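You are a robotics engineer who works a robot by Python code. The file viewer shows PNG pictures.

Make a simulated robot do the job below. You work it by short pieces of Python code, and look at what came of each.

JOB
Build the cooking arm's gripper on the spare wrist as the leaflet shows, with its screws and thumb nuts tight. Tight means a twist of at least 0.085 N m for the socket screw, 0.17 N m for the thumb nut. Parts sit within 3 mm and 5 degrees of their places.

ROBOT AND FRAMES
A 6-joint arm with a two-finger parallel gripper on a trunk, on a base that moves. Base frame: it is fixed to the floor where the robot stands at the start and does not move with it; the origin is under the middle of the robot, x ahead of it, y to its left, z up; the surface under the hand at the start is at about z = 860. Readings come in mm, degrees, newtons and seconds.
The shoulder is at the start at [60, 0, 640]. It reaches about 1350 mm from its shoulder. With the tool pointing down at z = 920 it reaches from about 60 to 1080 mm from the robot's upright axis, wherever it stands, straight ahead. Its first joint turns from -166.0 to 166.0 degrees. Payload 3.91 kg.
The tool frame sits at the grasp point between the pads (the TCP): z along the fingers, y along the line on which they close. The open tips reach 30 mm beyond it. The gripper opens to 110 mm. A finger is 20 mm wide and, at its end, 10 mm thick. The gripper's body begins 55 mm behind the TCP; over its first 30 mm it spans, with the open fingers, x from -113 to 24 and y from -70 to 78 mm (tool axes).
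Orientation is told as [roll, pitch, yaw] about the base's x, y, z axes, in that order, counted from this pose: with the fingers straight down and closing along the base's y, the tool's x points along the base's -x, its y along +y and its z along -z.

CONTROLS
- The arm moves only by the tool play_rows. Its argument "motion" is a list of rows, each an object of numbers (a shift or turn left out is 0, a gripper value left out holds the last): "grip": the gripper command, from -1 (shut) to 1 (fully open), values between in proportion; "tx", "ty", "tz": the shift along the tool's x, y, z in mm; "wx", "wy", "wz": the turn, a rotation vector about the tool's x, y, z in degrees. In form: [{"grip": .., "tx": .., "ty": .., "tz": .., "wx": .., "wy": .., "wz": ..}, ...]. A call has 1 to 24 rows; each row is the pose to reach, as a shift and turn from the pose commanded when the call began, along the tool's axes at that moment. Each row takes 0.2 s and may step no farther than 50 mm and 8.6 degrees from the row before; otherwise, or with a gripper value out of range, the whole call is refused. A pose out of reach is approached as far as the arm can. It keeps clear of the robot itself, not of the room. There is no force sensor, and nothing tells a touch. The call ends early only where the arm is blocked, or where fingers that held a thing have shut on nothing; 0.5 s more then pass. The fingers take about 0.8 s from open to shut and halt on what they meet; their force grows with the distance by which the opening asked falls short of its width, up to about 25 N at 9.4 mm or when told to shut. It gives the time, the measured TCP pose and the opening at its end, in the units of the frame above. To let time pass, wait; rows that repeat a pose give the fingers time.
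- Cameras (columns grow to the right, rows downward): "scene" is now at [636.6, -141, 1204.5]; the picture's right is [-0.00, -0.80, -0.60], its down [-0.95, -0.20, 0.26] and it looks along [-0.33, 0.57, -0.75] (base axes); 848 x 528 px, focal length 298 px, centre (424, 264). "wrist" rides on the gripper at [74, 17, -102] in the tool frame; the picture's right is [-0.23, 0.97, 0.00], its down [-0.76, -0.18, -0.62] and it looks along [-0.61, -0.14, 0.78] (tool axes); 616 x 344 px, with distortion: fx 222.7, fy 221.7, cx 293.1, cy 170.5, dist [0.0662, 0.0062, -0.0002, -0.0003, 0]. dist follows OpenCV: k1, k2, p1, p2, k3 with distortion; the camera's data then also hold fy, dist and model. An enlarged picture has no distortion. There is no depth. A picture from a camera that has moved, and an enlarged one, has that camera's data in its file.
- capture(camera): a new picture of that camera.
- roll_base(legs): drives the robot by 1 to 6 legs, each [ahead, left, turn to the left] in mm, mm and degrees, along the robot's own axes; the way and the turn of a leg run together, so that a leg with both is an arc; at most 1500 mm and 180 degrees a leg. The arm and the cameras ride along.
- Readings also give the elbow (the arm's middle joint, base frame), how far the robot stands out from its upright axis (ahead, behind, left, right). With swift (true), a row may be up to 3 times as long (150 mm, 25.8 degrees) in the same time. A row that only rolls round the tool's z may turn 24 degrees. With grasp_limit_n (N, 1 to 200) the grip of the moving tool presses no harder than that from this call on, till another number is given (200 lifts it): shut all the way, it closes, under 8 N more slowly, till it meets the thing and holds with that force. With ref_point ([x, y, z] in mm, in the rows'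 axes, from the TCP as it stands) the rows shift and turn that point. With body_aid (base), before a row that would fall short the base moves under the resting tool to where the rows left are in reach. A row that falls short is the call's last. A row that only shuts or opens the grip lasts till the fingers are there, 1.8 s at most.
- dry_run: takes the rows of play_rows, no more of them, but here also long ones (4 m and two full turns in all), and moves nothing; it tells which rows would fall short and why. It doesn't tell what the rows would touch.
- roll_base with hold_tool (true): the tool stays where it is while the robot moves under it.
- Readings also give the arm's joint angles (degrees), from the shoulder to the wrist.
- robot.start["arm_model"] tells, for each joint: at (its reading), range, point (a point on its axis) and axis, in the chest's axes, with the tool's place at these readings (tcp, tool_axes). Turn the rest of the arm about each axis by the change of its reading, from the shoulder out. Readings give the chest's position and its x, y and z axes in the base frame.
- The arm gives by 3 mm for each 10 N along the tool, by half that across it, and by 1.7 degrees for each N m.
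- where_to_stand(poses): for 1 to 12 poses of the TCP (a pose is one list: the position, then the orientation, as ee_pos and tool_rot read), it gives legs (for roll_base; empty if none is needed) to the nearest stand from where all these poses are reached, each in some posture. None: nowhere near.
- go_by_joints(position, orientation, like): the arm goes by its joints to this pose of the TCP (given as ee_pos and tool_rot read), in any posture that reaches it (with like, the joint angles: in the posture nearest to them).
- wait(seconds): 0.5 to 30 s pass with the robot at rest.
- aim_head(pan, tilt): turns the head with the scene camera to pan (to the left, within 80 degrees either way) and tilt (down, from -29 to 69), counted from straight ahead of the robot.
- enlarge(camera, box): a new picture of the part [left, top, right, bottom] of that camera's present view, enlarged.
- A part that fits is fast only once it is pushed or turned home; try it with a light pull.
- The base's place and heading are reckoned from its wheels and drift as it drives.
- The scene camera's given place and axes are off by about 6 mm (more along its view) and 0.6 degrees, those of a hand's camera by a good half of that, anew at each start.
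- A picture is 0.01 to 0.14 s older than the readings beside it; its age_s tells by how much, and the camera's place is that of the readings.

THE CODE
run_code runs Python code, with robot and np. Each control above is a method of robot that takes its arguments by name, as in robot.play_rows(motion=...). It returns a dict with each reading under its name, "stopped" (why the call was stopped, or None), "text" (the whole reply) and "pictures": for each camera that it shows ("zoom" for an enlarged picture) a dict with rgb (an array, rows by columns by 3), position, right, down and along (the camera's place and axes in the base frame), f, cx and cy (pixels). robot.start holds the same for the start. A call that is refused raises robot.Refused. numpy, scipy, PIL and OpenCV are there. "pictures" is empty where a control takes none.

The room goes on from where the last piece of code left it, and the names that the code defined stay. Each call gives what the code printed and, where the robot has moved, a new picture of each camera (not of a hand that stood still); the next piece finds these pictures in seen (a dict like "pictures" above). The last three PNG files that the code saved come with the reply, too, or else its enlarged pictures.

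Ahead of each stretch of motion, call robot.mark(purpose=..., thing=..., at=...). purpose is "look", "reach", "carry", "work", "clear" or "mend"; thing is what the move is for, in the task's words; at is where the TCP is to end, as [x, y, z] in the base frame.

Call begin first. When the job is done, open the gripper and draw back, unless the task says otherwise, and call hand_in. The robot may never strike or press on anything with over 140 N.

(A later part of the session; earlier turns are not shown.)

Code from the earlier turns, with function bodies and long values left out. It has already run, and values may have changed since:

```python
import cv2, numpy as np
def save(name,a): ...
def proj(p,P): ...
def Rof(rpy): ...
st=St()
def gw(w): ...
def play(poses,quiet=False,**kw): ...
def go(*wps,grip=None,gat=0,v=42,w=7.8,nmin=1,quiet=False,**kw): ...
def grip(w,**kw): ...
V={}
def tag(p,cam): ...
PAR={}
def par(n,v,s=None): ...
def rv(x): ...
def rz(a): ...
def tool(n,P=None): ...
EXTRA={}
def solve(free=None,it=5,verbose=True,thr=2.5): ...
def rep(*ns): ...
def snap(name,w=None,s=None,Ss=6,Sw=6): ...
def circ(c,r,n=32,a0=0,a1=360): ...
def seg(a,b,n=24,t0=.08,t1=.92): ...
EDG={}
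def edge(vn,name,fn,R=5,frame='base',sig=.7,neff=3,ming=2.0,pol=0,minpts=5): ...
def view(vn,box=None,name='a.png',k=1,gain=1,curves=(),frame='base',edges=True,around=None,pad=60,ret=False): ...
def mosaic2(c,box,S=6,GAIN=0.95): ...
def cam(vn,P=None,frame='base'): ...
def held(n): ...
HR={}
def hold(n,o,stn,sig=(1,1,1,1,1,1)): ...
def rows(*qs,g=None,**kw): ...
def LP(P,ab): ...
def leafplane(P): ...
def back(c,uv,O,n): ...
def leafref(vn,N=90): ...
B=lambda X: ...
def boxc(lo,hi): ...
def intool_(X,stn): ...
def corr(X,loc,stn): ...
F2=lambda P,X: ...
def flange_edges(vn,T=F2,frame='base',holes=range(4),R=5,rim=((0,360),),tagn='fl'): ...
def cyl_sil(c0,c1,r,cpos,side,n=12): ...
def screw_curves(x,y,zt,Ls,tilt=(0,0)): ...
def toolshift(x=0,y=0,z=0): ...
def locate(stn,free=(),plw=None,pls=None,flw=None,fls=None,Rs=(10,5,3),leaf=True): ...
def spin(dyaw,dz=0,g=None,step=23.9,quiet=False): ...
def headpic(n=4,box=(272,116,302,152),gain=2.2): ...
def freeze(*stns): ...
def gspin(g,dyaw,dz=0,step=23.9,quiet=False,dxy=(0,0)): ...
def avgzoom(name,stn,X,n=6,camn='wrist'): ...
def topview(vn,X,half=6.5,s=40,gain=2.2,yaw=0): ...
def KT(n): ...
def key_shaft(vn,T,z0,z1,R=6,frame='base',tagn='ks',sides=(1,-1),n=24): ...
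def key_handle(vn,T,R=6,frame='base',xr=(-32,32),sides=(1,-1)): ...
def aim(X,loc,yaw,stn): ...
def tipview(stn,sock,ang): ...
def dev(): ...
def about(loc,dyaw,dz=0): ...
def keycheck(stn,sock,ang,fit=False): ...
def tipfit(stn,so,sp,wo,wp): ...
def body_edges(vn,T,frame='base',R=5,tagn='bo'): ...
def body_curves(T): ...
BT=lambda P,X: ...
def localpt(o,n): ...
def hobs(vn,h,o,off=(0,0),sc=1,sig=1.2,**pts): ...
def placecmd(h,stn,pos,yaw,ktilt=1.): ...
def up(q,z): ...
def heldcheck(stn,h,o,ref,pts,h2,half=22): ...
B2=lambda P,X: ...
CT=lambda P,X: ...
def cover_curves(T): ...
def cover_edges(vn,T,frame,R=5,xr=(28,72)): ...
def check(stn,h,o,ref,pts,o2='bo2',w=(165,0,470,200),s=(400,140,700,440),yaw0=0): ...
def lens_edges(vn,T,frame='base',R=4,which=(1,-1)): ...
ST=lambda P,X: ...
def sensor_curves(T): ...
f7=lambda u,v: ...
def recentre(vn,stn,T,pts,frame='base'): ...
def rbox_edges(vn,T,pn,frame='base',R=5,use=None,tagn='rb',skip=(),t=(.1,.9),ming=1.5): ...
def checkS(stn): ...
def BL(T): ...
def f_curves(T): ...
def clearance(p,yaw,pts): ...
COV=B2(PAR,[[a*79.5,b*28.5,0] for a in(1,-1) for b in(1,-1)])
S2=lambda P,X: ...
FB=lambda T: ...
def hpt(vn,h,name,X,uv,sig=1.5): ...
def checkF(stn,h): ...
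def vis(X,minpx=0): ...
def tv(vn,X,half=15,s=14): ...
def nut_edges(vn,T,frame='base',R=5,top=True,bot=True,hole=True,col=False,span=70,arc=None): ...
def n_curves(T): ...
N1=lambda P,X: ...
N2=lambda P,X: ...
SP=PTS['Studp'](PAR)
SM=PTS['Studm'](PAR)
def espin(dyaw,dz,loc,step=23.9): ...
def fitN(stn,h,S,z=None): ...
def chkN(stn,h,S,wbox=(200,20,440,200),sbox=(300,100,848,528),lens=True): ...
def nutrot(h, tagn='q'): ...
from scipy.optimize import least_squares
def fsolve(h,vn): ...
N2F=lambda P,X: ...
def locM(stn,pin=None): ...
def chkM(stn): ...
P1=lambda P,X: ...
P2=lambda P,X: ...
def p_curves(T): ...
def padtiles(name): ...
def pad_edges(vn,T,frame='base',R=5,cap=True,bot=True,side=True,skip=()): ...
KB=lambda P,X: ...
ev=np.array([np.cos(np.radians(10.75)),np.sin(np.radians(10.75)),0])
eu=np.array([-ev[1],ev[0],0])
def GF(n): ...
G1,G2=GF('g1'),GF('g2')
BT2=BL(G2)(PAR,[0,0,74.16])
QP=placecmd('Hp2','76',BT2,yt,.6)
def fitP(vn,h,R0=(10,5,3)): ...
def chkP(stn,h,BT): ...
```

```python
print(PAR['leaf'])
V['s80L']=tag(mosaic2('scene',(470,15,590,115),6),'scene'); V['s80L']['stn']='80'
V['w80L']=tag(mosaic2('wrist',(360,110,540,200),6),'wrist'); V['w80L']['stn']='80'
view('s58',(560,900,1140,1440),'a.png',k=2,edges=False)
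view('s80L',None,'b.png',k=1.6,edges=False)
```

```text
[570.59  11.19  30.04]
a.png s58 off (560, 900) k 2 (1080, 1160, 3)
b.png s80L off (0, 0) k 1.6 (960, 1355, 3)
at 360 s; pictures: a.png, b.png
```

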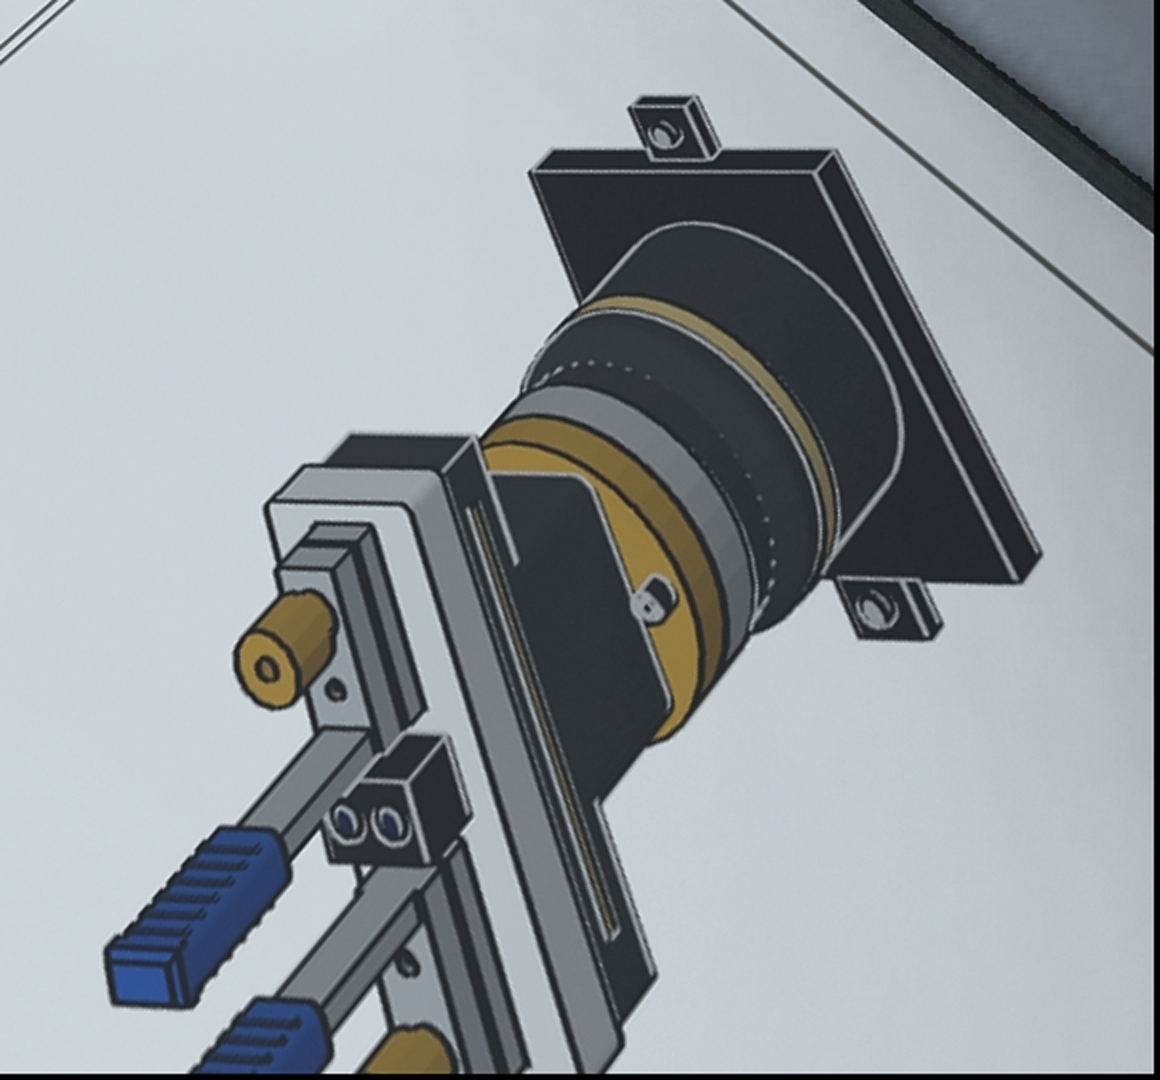

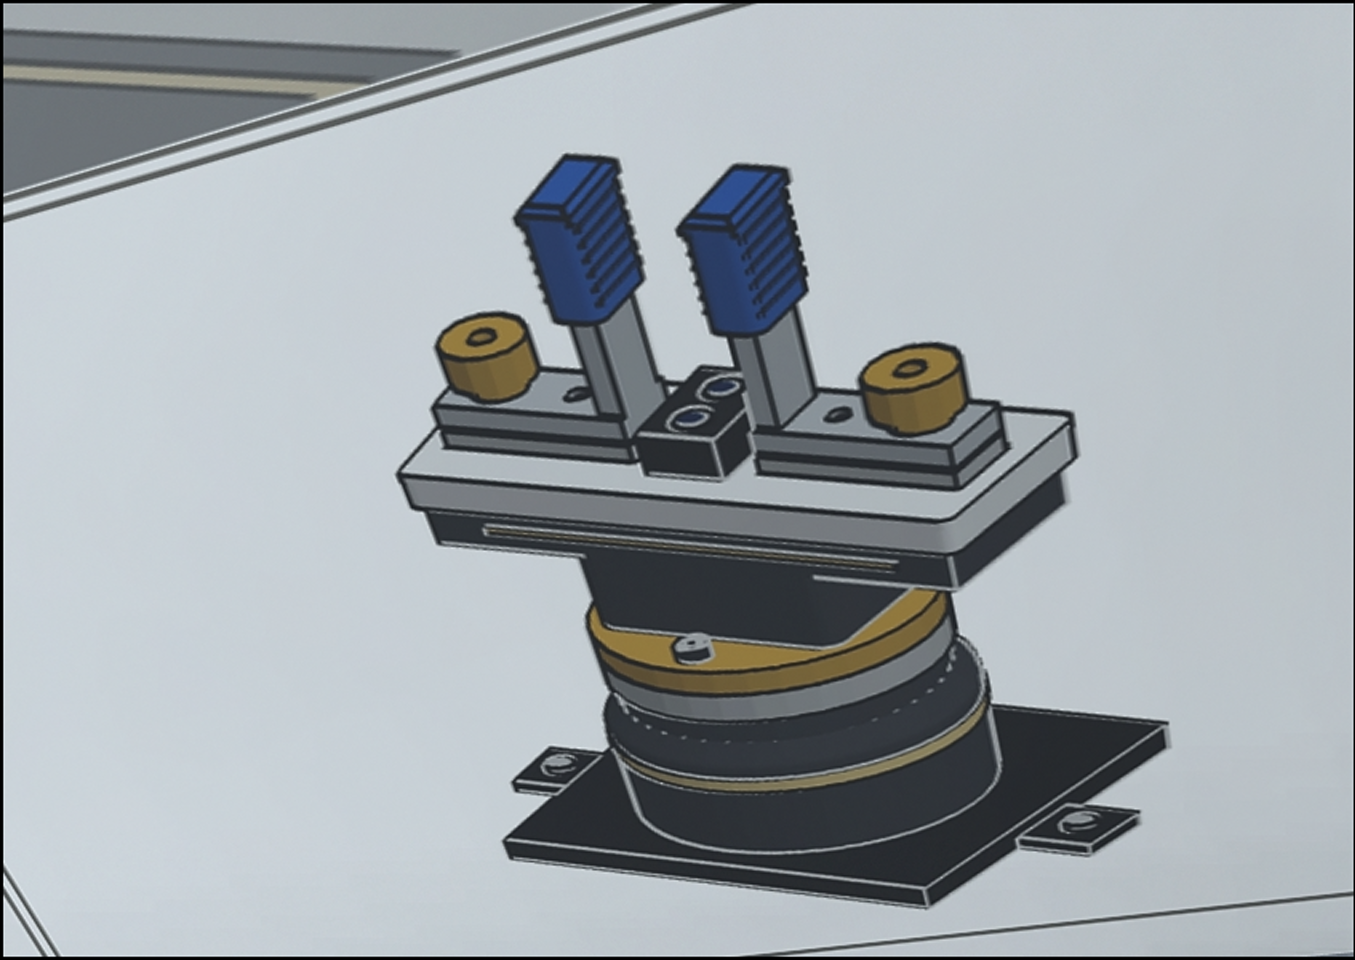

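```python
O,e1,e2,n=leafplane(PAR)
def L2(vn,uv,k,off=(0,0)):
    X=back(cam(vn),(np.array(uv,float)+.5)/k-.5+off,O,n); return np.stack([(X-O)@e1,(X-O)@e2],-1)
lens=[S2(PAR,[s*PAR['sed'][0],0,PAR['sed'][1]]) for s in (1,-1)]; lens.sort(key=lambda X:X@ev)
def pad_from(vn,k,off,uv,X3,pads):
    q=L2(vn,uv,k,off); X3=np.array(X3); C=B2(PAR,[0,0,0])
    def pr(x,X):
        az,el=np.radians(x[:2]); r=np.array([np.sin(az),-np.cos(az),0]); f=np.array([np.cos(az)*np.cos(el),np.sin(az)*np.cos(el),-np.sin(el)]); u=np.cross(r,f)
        return np.stack([(X-C)@r,(X-C)@u],-1)@x[2:6].reshape(2,2)+x[6:8]
    A=np.c_[pr(np.r_[40,30,1,0,0,1,0,0],X3),np.ones(len(X3))]; x0=np.r_[40,30,np.linalg.lstsq(A,q,rcond=None)[0].ravel()]
    s=least_squares(lambda x:(pr(x,X3)-q).ravel(),x0); print(s.x,np.abs(s.fun).max())
    for uvp,u in pads:
        qq=L2(vn,[uvp],k,off)[0]; t=least_squares(lambda z:pr(s.x,np.r_[B2(PAR,[z[1],0,0])[:2],z[0]])-qq,[1097,u]); print('pad top z,u',t.x)
pad_from('s80L',1.6,(0,0),[(482,337),(910,368),(694,418),(724,387),(838,414),(559,763),(1079,821)],[SP+[0,0,10.4],SM+[0,0,10.4],lens[0],lens[1],B2(PAR,[-36,0,73.8]),PAR['Xbolt3'],PAR['Xbolt2']],[((565.5,182.3),21.5),((733.5,191.3),-21.5)])
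pad_from('s58',2,(560,900),[(267,668),(391,824),(346,822),(336,689),(406,964),(664,133),(876,608)],[SP+[0,0,10.4],lens[0],lens[1],B2(PAR,[36,0,73.8]),B2(PAR,[-36,0,73.8]),PAR['Xbolt3'],PAR['Xbolt2']],[((139,983),21.5)])
p,R=tool('79'); print('pad top when pressed',p+R@held('Hp2')(PAR,[0,0,36]))
```

```text
[  43.47   29.13    0.28   -0.      0.03    0.3  -223.43   38.42] 0.9219477173914754
pad top z,u [1091.3    28.94]
pad top z,u [1091.3  -16.1]
[ -26.42   28.51   -0.28   -0.01   -0.01    0.32 -220.38   37.3 ] 0.7701754232126063
pad top z,u [1090.94   25.3 ]
pad top when pressed [ 385.82  411.64 1097.91]
at 360 s; pictures: none, as the robot has not moved
```

```python
print(PAR['Xbolt3'],PAR['Xbolt2'],lens,PAR['plate'],PAR['wr'],PAR['wrd'],COV,PAR['sockp'],PAR['sockm'])
def rect(vn,c,half,s):
    g=np.arange(-half,half,1/s); uv=proj(cam(vn),O+(c[0]+g[None,:,None])*e1+(c[1]-g[:,None,None])*e2).astype(np.float32)
    return cv2.remap(V[vn]['rgb'],uv[...,0],uv[...,1],cv2.INTER_CUBIC)
c=L2('s80L',[(750,560)],1.6)[0]; print(c)
a=rect('s80L',c,45,12); b=rect('s58',c,45,12)
save('a.png',np.hstack([a[:,140:940],b[:,140:940]]))
```

```text
[383.6  466.56 880.  ] [414.58 293.39 880.  ] [array([ 382.15,  389.26, 1026.89]), array([ 397.84,  392.26, 1026.89])] [59.81 69.85  9.62  1.67] [390.36 390.46  10.67] [81.82  7.92] [[346.92 463.51 952.14]
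 [402.9  474.23 952.14]
 [376.82 307.35 952.14]
 [432.81 318.07 952.14]] [425.71 397.07 957.59] [355.   383.8  957.46]
[-221.35   43.83]
at 360 s; pictures: a.png
```

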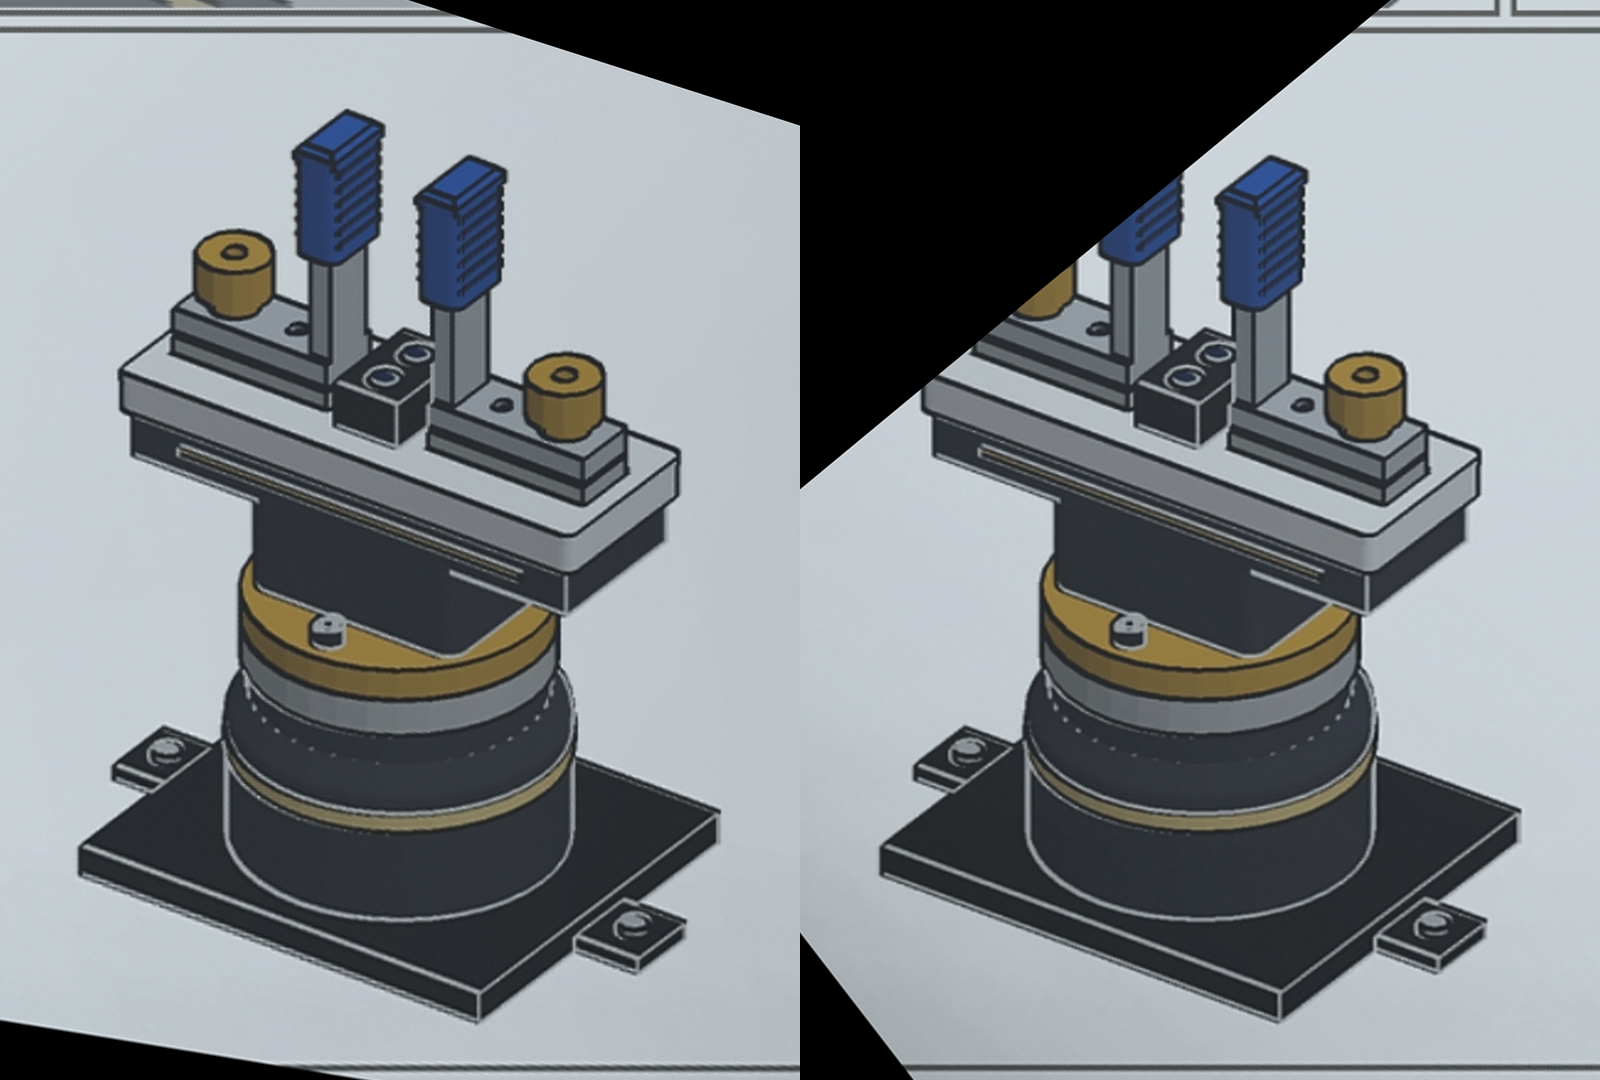

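```python
robot.mark(purpose='mend',thing='pad',at=[float(QP[0]),float(QP[1]),float(QP[2]-30)])
rows(*[up(QP,z) for z in (-15,0,7,7,3,1,-.5,-2,-3.5,-5,-5)]); d=dev(); print(d)
assert d[2]<1.5
cnt=[0]
def quickP(h,BT):
    cnt[0]+=1; stn=str(200+cnt[0]); snap(stn,w=(210,50,370,170),s=(600,280,848,480),Ss=3)
    for R in (10,5,3): lens_edges('w'+stn,S2,R=min(R,6)); nut_edges('w'+stn,N2F,R=R,span=50); nut_edges('s'+stn,N2F,R=R,bot=False); solve(['S'+stn],verbose=False)
    s=intool_(BT,stn); print('cmd rel',(st.p[2]-QP[2]).round(2),'dev',PAR['S'+stn],'depth',(PAR[h][2]-s[2]).round(2)); freeze(stn); return PAR[h][2]-s[2],PAR['S'+stn][2]
rows(*[up(QP,z) for z in (-12,-19,-24,-26.5,-26.5,-26.5)],quiet=True); quickP('Hp2',BT2)
for z in (-28.2,-29.8,-31.4):
    rows(*[up(QP,z)]*3,quiet=True); dp,dz=quickP('Hp2',BT2)
    if dp>29.7: break
```

```text
t 362.3 pos [387.0, 411.3, 1132.1] rot [0.0, 0.1, 10.6] w 13.7 j6 41.1 | cmd [ 387.29  409.69 1132.63] [-0.13 -0.02 10.65] d [-0.29  1.61 -0.53] 
[-0.85  2.12 -0.99  0.08  0.11 -0.03]
station 201 [-1.44  1.95 -0.93  0.15  0.02 -0.02]
cmd rel -26.5 dev [-0.84  1.98 -0.75  0.21 -0.02 -0.08] depth 26.72
station 202 [-0.47  2.18 -0.52  0.12  0.14 -0.07]
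cmd rel -28.2 dev [-0.4   2.08 -0.72  0.16  0.12 -0.09] depth 28.39
station 203 [-0.31  2.26  0.17  0.13  0.14 -0.02]
cmd rel -29.8 dev [-0.24  2.09  0.26  0.18  0.13 -0.07] depth 29.01
station 204 [-0.96  1.86  0.69  0.23  0.18 -0.06]
cmd rel -31.4 dev [-0.45  2.25  0.97  0.31  0.13 -0.09] depth 29.9
at 366 s; pictures: scene, wrist, 2641_zoom.png, 2643_zoom.png, 2644_zoom.png
```

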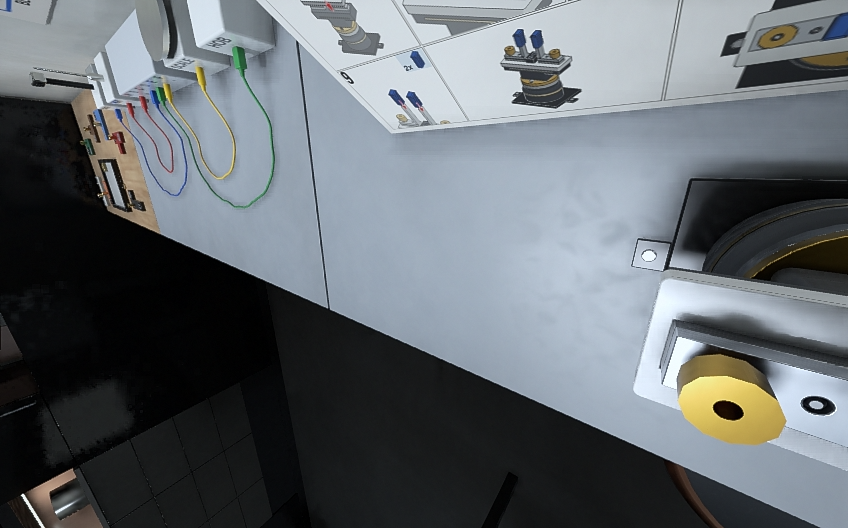

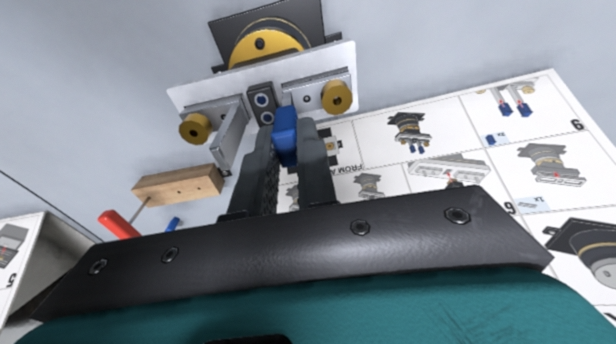

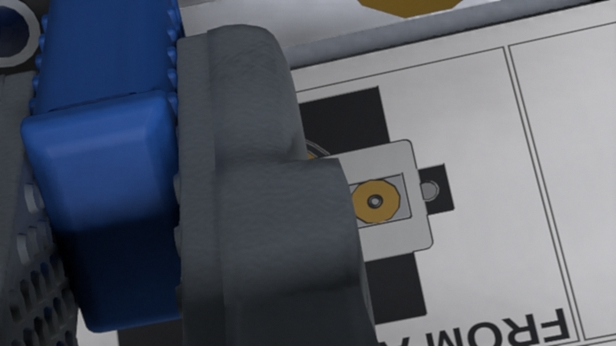

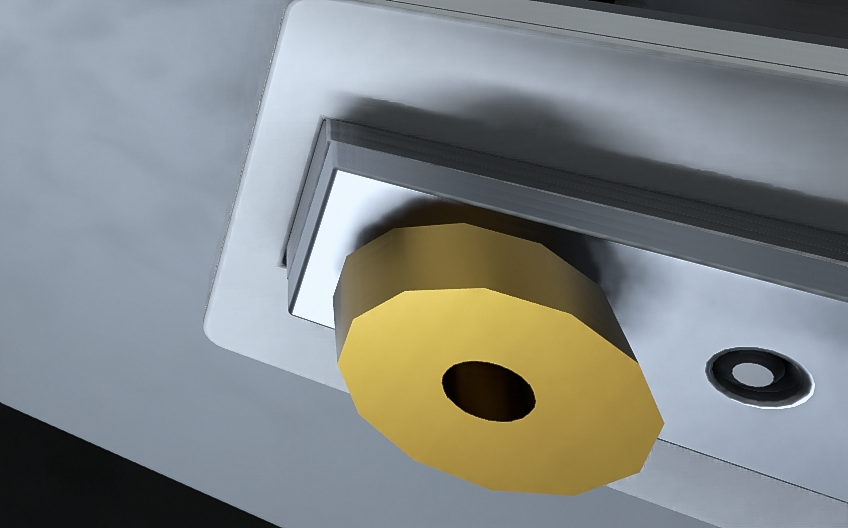

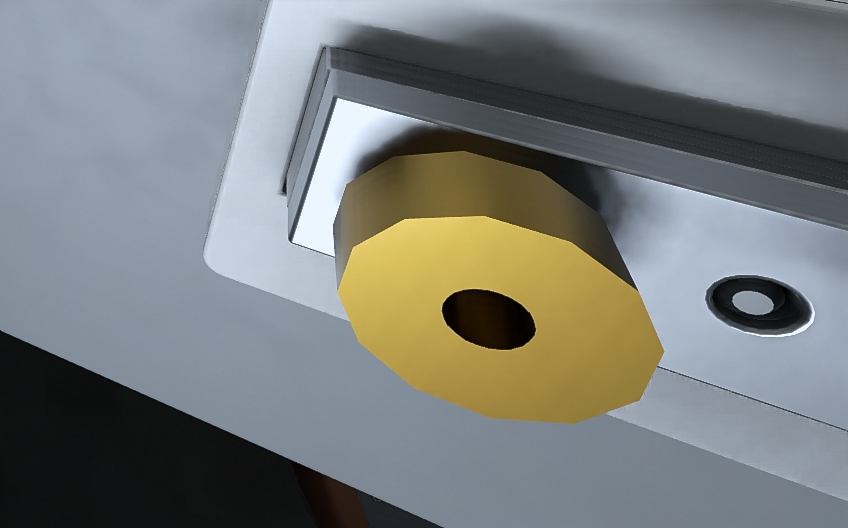

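```python
robot.mark(purpose='work',thing='pad',at=[float(QP[0]),float(QP[1]),float(QP[2]-30)])
rows(*[up(QP,z) for z in (-34.5,-34.5,-34.5,-31,-29.1,-29.1,-29.1)]); dp,dz=quickP('Hp2',BT2)
view('w%d'%(200+cnt[0]),None,'a.png',k=.6)
```

```text
t 367.3 pos [386.4, 412.1, 1106.5] rot [0.1, 0.1, 10.6] w 13.7 j6 40.9 | cmd [ 387.29  409.69 1108.53] [-0.13 -0.02 10.65] d [-0.89  2.41 -2.03] 
station 205 [-0.86  1.9  -1.64  0.2   0.21 -0.06]
cmd rel -29.1 dev [-0.42  2.27 -1.33  0.28  0.17 -0.08] depth 29.9
a.png w205 off (0, 0) k 0.6 (432, 576, 3)
at 367 s; pictures: scene, wrist, a.png
```

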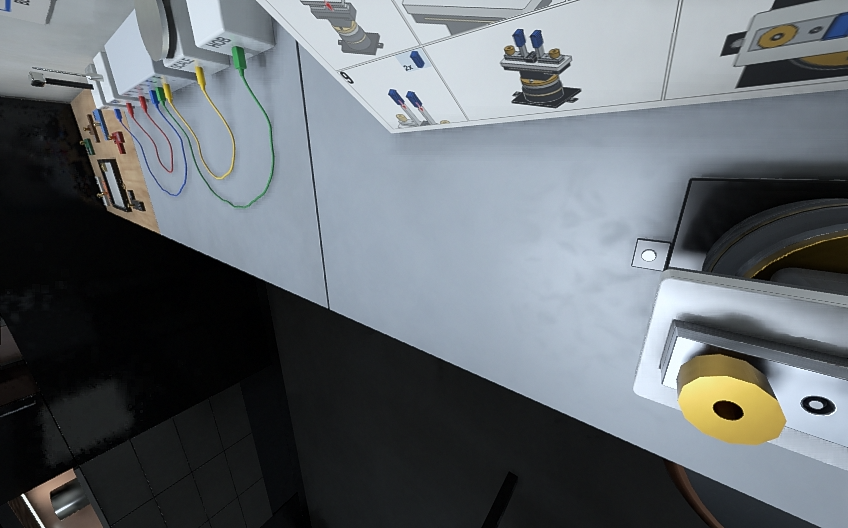

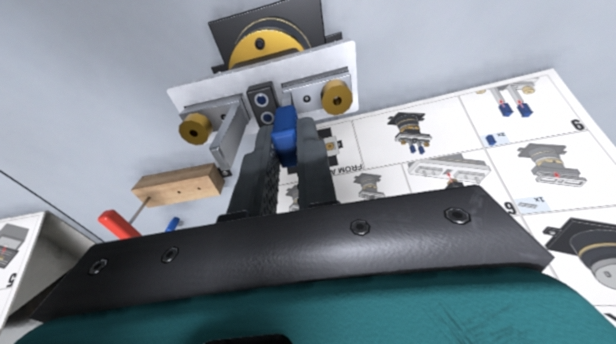

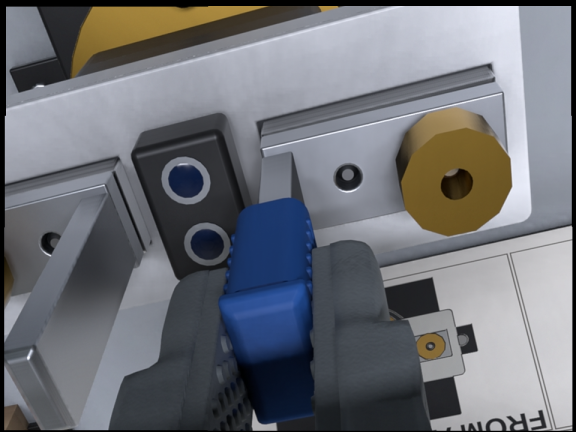

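```python
par('wall',[847,10.75],[10,.5])
def wl(P,u0,u1):
    a=np.radians(P['wall'][1]); e=np.array([np.cos(a),np.sin(a),0]); f=np.array([-e[1],e[0],0]); return seg(P['wall'][0]*e+u0*f+[0,0,860],P['wall'][0]*e+u1*f+[0,0,860],40,0,1)
wv=[v for _,v in vis(847*ev-20*eu+[0,0,860])]; print(wv)
T=[]
for vn in wv[:8]:
    a=np.arange(870,820,-.125); b=np.arange(10,-40,-.125); uv=proj(cam(vn),a[:,None,None]*ev+b[None,:,None]*eu+[0,0,860]).astype(np.float32)
    t=cv2.remap(V[vn]['rgb'],uv[...,0],uv[...,1],cv2.INTER_CUBIC)
    for v in (830,840,850,860): cv2.line(t,(0,(870-v)*8),(40,(870-v)*8),(255,0,0),1); cv2.putText(t,str(v),(42,(870-v)*8+4),0,.4,(255,0,0),1)
    cv2.putText(t,vn,(3,14),0,.5,(255,255,0),1); T.append(t)
while len(T)%4: T.append(T[0]*0)
save('a.png',np.vstack([np.hstack(T[i:i+4]) for i in range(0,len(T),4)])); print(PAR['p1'][:2]@ev[:2],PAR['p1'][:2]@eu[:2])
```

```text
['w2', 's2', 's31', 'w1', 'w0', 's73', 's72', 's60', 's58', 's56L']
737.6628865202983 -17.2391903578159
at 367 s; pictures: a.png
```

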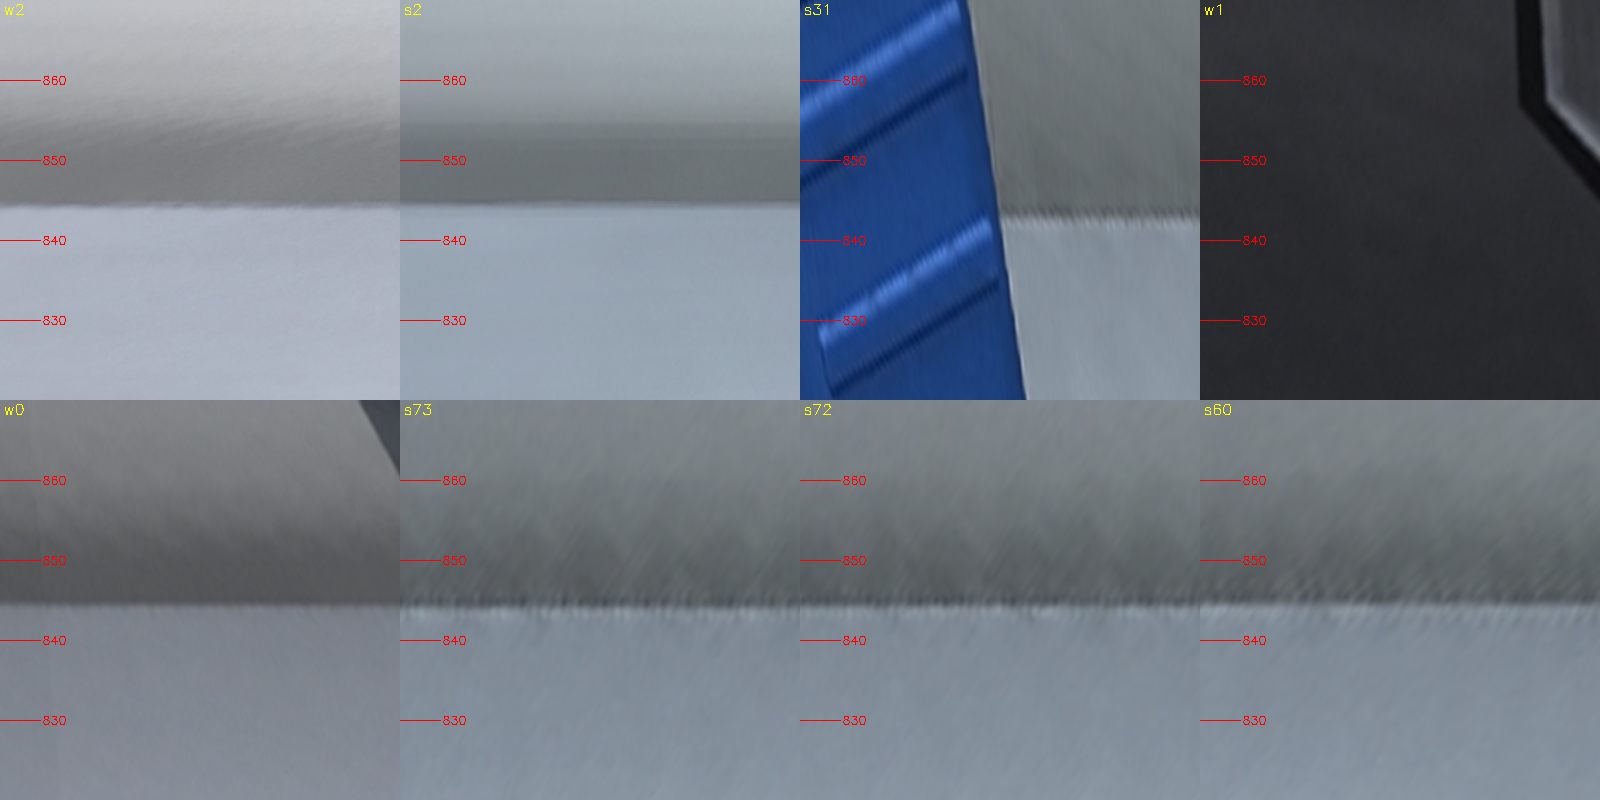

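```python
x,y=st.p[:2]
robot.mark(purpose='clear',thing='pad',at=[float(x),float(y),1142.])
play([(st.p,st.rpy,gw(36)),(np.array([x,y,1142.]),st.rpy,None)])
robot.mark(purpose='reach',thing='pad',at=[727.9,120.7,907.])
r=go([430,362,1153,15],[595,195,1140,34],[714,121,1070,44.7],[726.5,120.2,1000,44.7],[728.2,120.4,934,44.7])
print(r['text'])
snap('81',w=(200,30,360,180))
view('w81',None,'a.png',gain=1.3,curves=p_curves(P1))
```

```text
t 368.6 pos [387.1, 410.7, 1142.2] rot [-0.3, 0.2, 10.6] w 36.2 j6 41.0 | cmd [ 387.29  409.69 1142.  ] [-0.13 -0.02 10.65] d [-0.19  1.01  0.2 ] 
t 372.3 pos [727.3, 121.3, 929.7] rot [0.1, 0.1, 44.8] w 36.2 j6 -34.4 | cmd [728.2 120.4 934. ] [ 0.   0.  44.7] d [-0.9  0.9 -4.3] 
t: 372.3
ee_pos: [727.3, 121.3, 929.7]
tool_rot: [0.1, 0.1, 44.8]
grip_width: 36.2
joint angles: [-10.3, 8.3, 0.0, 95.0, 0.0, 76.6, -34.4]
elbow: [190.7, 24.0, 1219.3]
joints allow a turn about the tool's z of: [200.0, -130.0]
robot x, y, heading: [3.4, -1.9, -0.2]
stands out: [817.0, 305.0, 305.0, 305.0]
chest position: [63.5, -0.1, 638.3]
chest axes: [[1.0, 0.0, -0.0037], [0.0, 1.0, -0.0005], [0.0037, 0.0005, 1.0]]
head pan, tilt: [37.1, 19.0]
station 81 [-1.07  1.03 -3.61 -0.02  0.15  0.1 ]
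a.png w81 off (0, 0) k 1 (900, 960, 3)
at 372 s; pictures: scene, wrist, a.png
```

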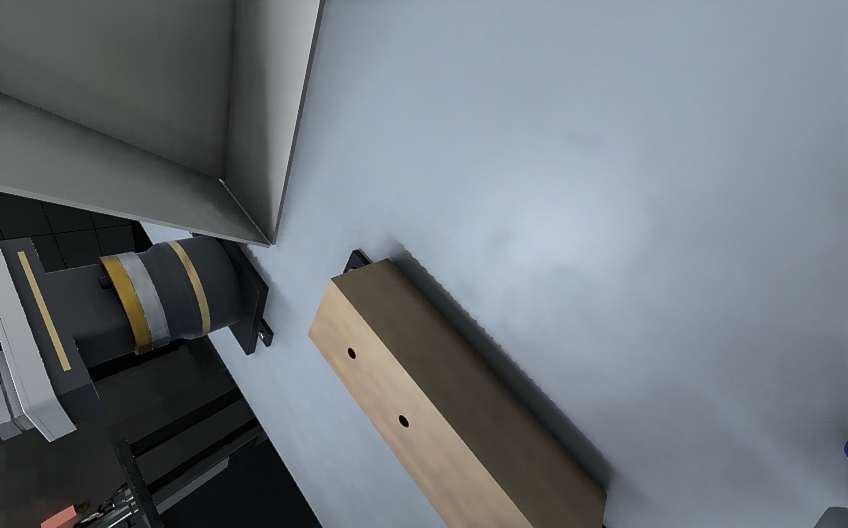

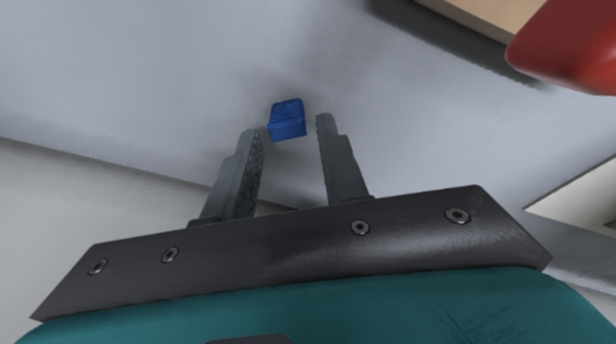

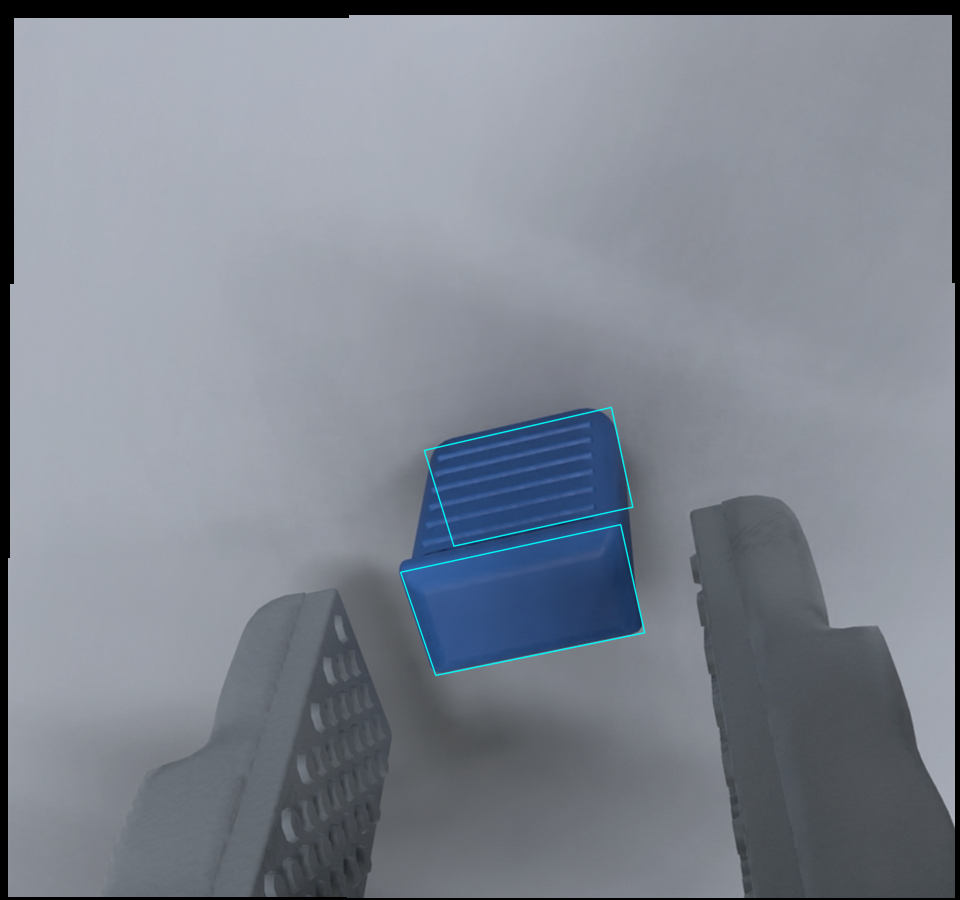

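```python
for R in (6,3): print(pad_edges('w81',P1,R=R,side=True)); solve(['S81'],verbose=False)
rep('S81'); print(intool_(P1(PAR,[0,0,36]),'81'))
Q=aim(P1(PAR,[0,0,36]),[0,-.1,11],PAR['p1'][2]-90-PAR['S81'][5],'81'); print(Q); freeze('81')
assert np.linalg.norm(Q[:2]-st.p[:2])<2.5 and 906<Q[2]<912
rows(up(Q,11),up(Q,2),Q,Q)
grip(0)
snap('82',w=(230,70,350,190))
hold('Hp1','p1','82',(1,1,.5,1,1,2)); PAR['Hp1'][1]=-.13; print(PAR['Hp1'],HR['Hp1'])
view('w82',None,k=1.4,gain=1.5,frame='tool',curves=p_curves(held('Hp1')))
```

```text
['.-+', '-.+', '-+.', '+-.', 'by']
['.-+', '-.+', '-+.', '+-.', 'by']
S81 [-0.62  1.55 -3.97  0.04  0.1   0.1 ] +- [0.12 0.08 0.2  0.06 0.07 0.07]
[ 0.64 -1.22 34.05]
[728.5  119.17 910.95   0.     0.    44.6 ]
t 373.2 pos [729.2, 120.2, 909.5] rot [0.1, 0.1, 44.8] w 36.2 j6 -34.6 | cmd [728.5  119.17 910.95] [ 0.   0.  44.6] d [ 0.7   1.03 -1.45] 
t 373.7 pos [728.8, 120.6, 910.0] rot [0.1, 0.2, 44.8] w 24.4 j6 -34.5 | cmd [728.5  119.17 910.95] [ 0.   0.  44.6] d [ 0.3   1.43 -0.95] 
station 82 [-0.48  1.65 -1.27 -0.03  0.18  0.21]
[ 0.05 -0.13 49.7   0.    0.    0.  ] [[-0.  1.  0.]
 [ 1.  0.  0.]
 [ 0.  0. -1.]]
a.png w82 off (0, 0) k 1.4 (1008, 1008, 3)
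at 374 s; pictures: scene, wrist, a.png
```

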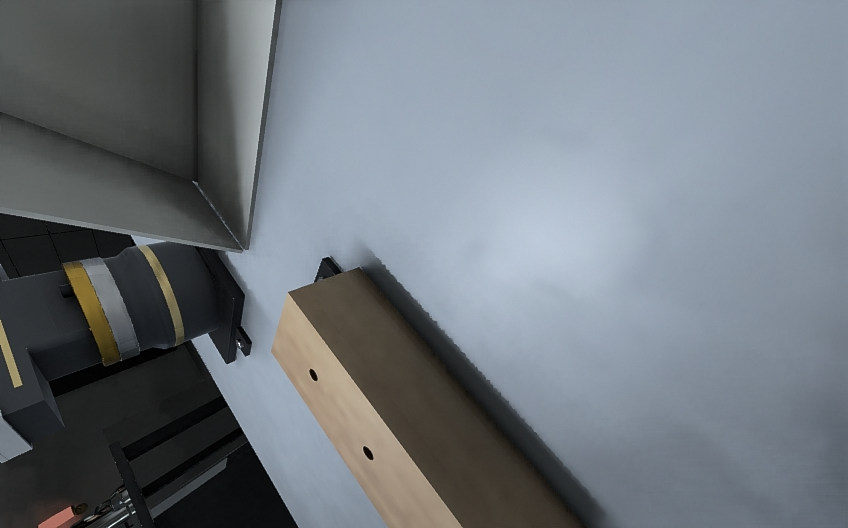

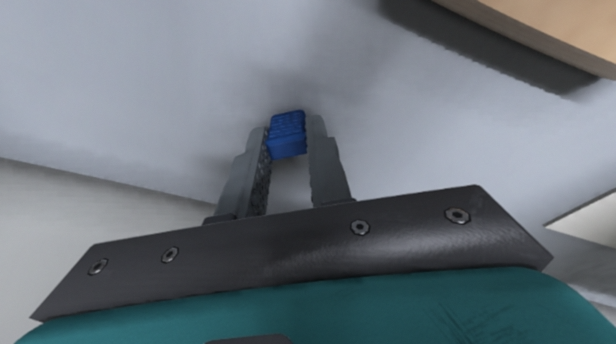

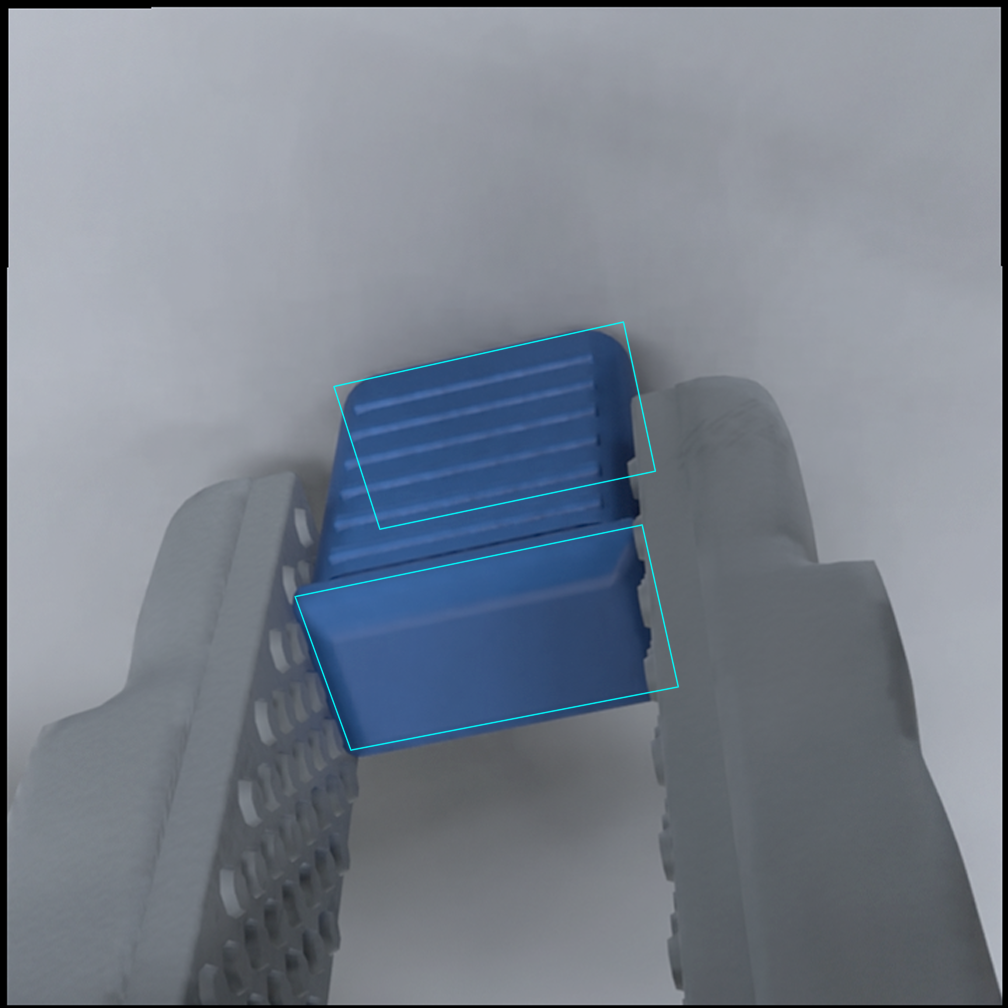

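```python
freeze('82')
yw=PAR['bo2'][2]+PAR['g1'][2]-180
BT1=BL(G1)(PAR,[0,0,74.16])
H=BT1+[0,0,8]-Rof([0,0,yw])@PAR['Hp1'][:3]-[-.6,1.6,0]; print(H,yw)
robot.mark(purpose='carry',thing='pad',at=[float(H[0]),float(H[1]),float(H[2]-38)])
go([st.p[0]-1,st.p[1],985,44.8],[715,122,1075,50],[590,200,1150,72],[430,338,1168,97],[H[0]+3,H[1]-3,1161,yw],[H[0],H[1],H[2],yw])
snap('83',w=(170,0,410,190),s=(300,0,848,528),Ss=3)
locate('83')
view('w83',None,'a.png',gain=1.3,curves=f_curves(G1))
```

```text
[ 393.99  367.67 1149.94] 101.62028422853246
t 377.6 pos [392.4, 369.9, 1150.4] rot [0.2, 0.0, 101.6] w 24.4 j6 -53.5 | cmd [ 393.99  367.67 1149.94] [  0.     0.   101.62] d [-1.59  2.23  0.46] 
station 83 [-1.14  1.98 -0.21 -0.07  0.22 -0.05]
rms 0.31 bad: []
S83 [-0.9   2.04 -0.42 -0.07  0.2  -0.06] +- [0.23 0.24 0.23 0.05 0.05 0.04]
a.png w83 off (0, 0) k 1 (1140, 1440, 3)
at 378 s; pictures: scene, wrist, a.png
```

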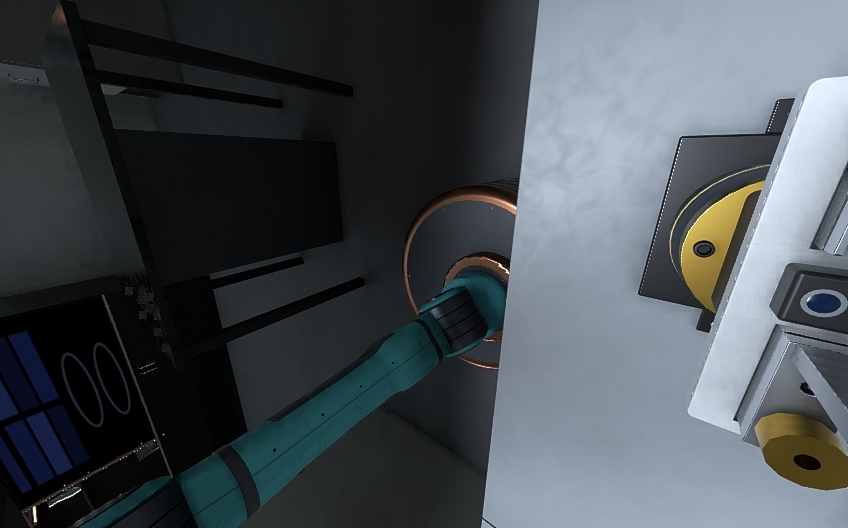

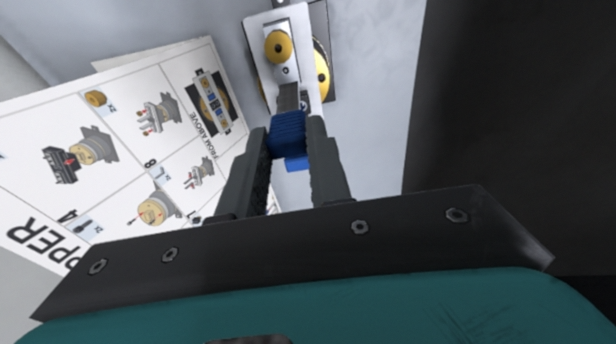

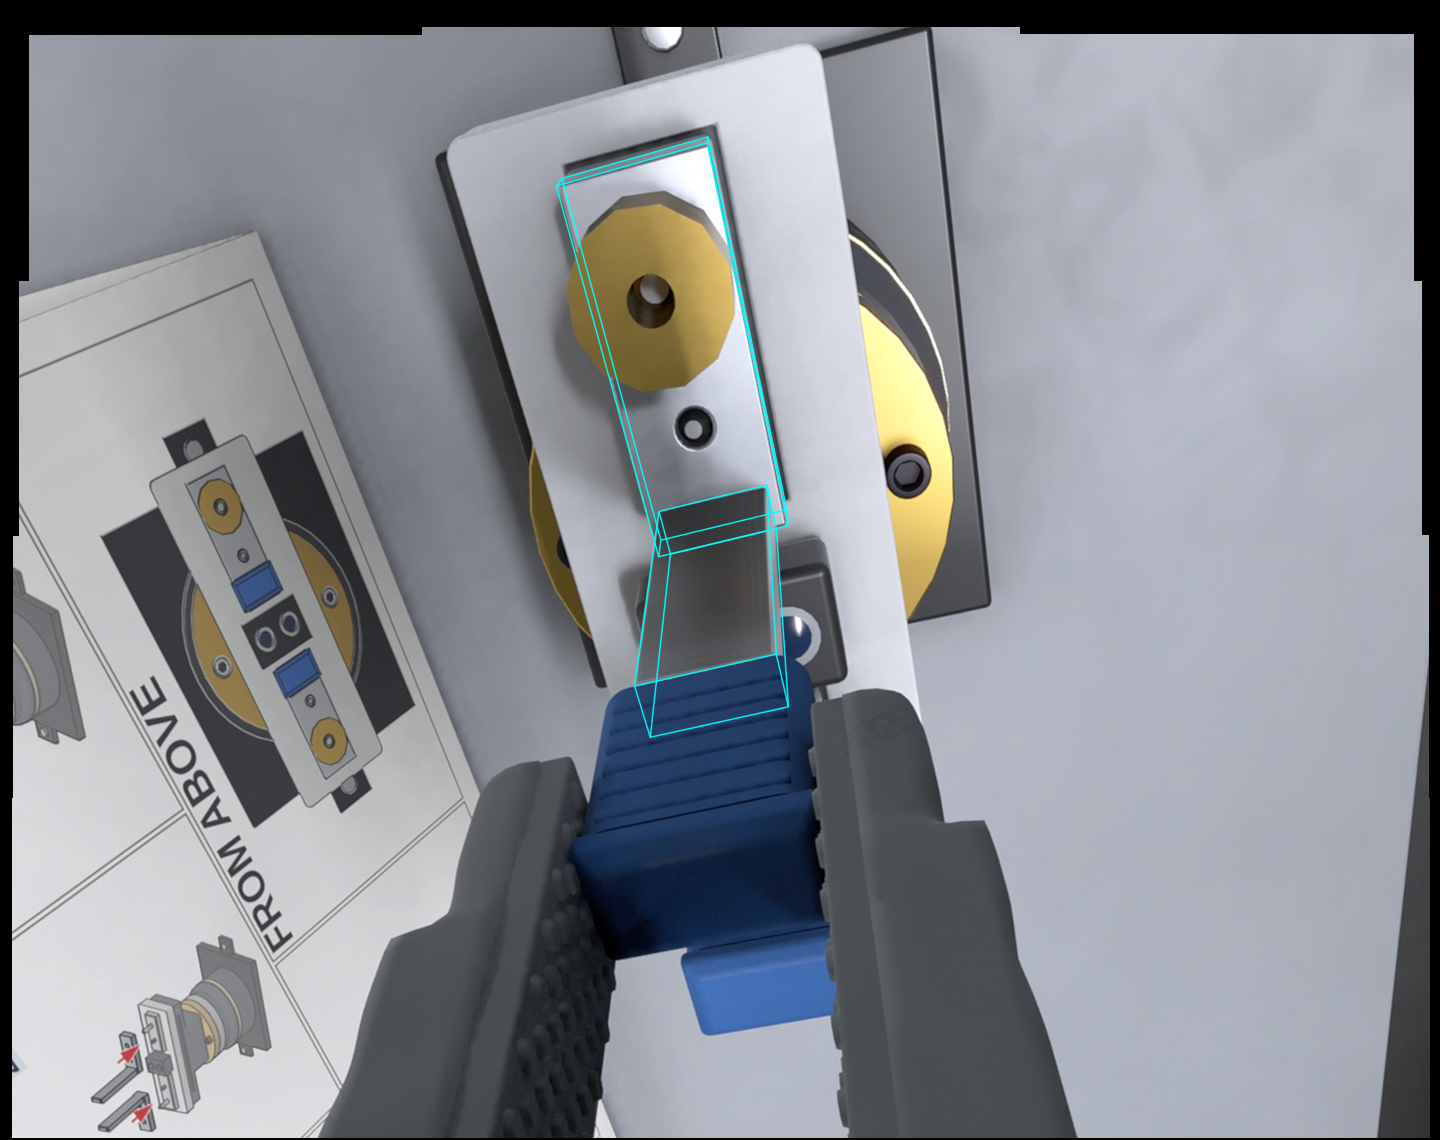

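```python
par('n1f',[-7.6,0],[.3,30]); N1F=lambda P,X: SM+[0,0,P['n1f'][0]]+np.array(X,float)@rz(P['n1f'][1]).T
Rh=Rof([0,0,-31.13])@rv(PAR['Hn1'][3:])@HR['Hn1']; PAR['n1f'][1]=(np.degrees(np.arctan2(Rh[1,0],Rh[0,0]))+15)%30-15; print(PAR['n1f'])
for R in (6,3):
    for vn in ('w76','w78'): nut_edges(vn,N1F,R=R,span=50)
    solve(['n1f'])
rep('n1f')
def loc1(stn,R0=(12,6,3)):
    w=[s for s in (1,-1) if S2(PAR,[s*PAR['sed'][0],0,0])@ev<S2(PAR,[0,0,0])@ev]
    for R in R0: nut_edges('w'+stn,N1F,R=min(R,8),bot=False); nut_edges('s'+stn,N2F,R=R,span=50); lens_edges('s'+stn,S2,R=min(R,6),which=w); solve(['S'+stn],verbose=R==3)
    rep('S'+stn)
loc1('83')
for R in (5,3):
    a=rbox_edges('w83',BL(G1),'blb',R=R,use={u:(.08,.7) for u in('++.','+-.','-+.','--.')},tagn='b1')
    b=rbox_edges('w78',BL(G1),'blb',R=R,skip=('.+-','.--','+.-','-.-'),tagn='b1')
    edge('w83','b1root',lambda P:BL(G1)(P,seg([3.56,-7,8],[3.56,7,8],14,0,1)),R)
    solve(['g1'])
print(a,b); rep('g1')
Tp=held('Hp1')
def fitP1(vn,R0=(6,3)):
    for k in [k for k in EXTRA if k[0]=='e' and k[2][:2] in('pc','pb') and EDG[k][1]!='base']: EXTRA.pop(k)
    for R in R0:
        e=rbox_edges(vn,Tp,'pc','tool',R,use={'.-+':(.03,.33)},tagn='pc')
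        def fn(P):
            r=P['pb'][4]; return Tp(P,np.r_[circ([12.5-r,7-r,0],r,7,20,90),seg([12.5-r,7,0],[-12.5+r,7,0],14,0,.95),circ([-12.5+r,7-r,0],r,6,90,145)])
        edge(vn,'pby',fn,R,'tool',neff=8)
        e+=rbox_edges(vn,Tp,'pb','tool',R,use={'-+.':(0,.5)},tagn='pb')
        solve(['Hp1'],verbose=R==3)
    print(e); rep('Hp1')
fitP1('w83')
view('w83',(520,440,900,1050),'a.png',k=2,gain=1.4,frame='tool',curves=p_curves(Tp))
BT1=BL(G1)(PAR,[0,0,74.16]); print(BT1,intool_(BT1,'83'))
p,R=tool('83'); Rh=R@rv(PAR['Hp1'][3:])@HR['Hp1']; ya=np.degrees(np.arctan2(Rh[1,0],Rh[0,0])); print(ya)
yt=PAR['bo2'][2]+PAR['g1'][2]+90; yt+=180*np.round((ya-yt)/180)
QP=placecmd('Hp1','83',BT1,yt,.6); print(QP,st.p,st.rpy)
```

```text
[-7.6   4.82]
rms 0.56 bad: []
rms 0.43 bad: []
n1f [-7.3   5.01] +- [0.04 1.12]
rms 0.97 bad: []
S83 [-1.16  2.18 -0.32 -0.1   0.16 -0.09] +- [0.06 0.06 0.12 0.03 0.02 0.02]
rms 1.34 bad: [(('e', 'w83', 'b1++.'), np.float64(3.0))]
rms 1.18 bad: []
['--.', '++.'] ['.++', '+.+', '-+.', '+-.']
g1 [-36.19   0.38 180.58  66.17] +- [0.04 0.1  0.36 0.06]
rms 0.4 bad: []
['.-+', '-+.']
Hp1 [ 0.49 -0.21 49.23 -0.5   0.78 -0.26] +- [0.16 0.1  0.41 0.55 0.28 0.38]
a.png w83 off (520, 440) k 2 (1220, 760, 3)
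[ 393.43  369.35 1092.47] [ 0.55 -0.67 57.15]
-168.31548394934458
[ 394.21  367.28 1142.02   -0.34   -0.42  101.36] [ 393.99  367.67 1149.94] [  0.     0.   101.62]
at 378 s; pictures: a.png
```

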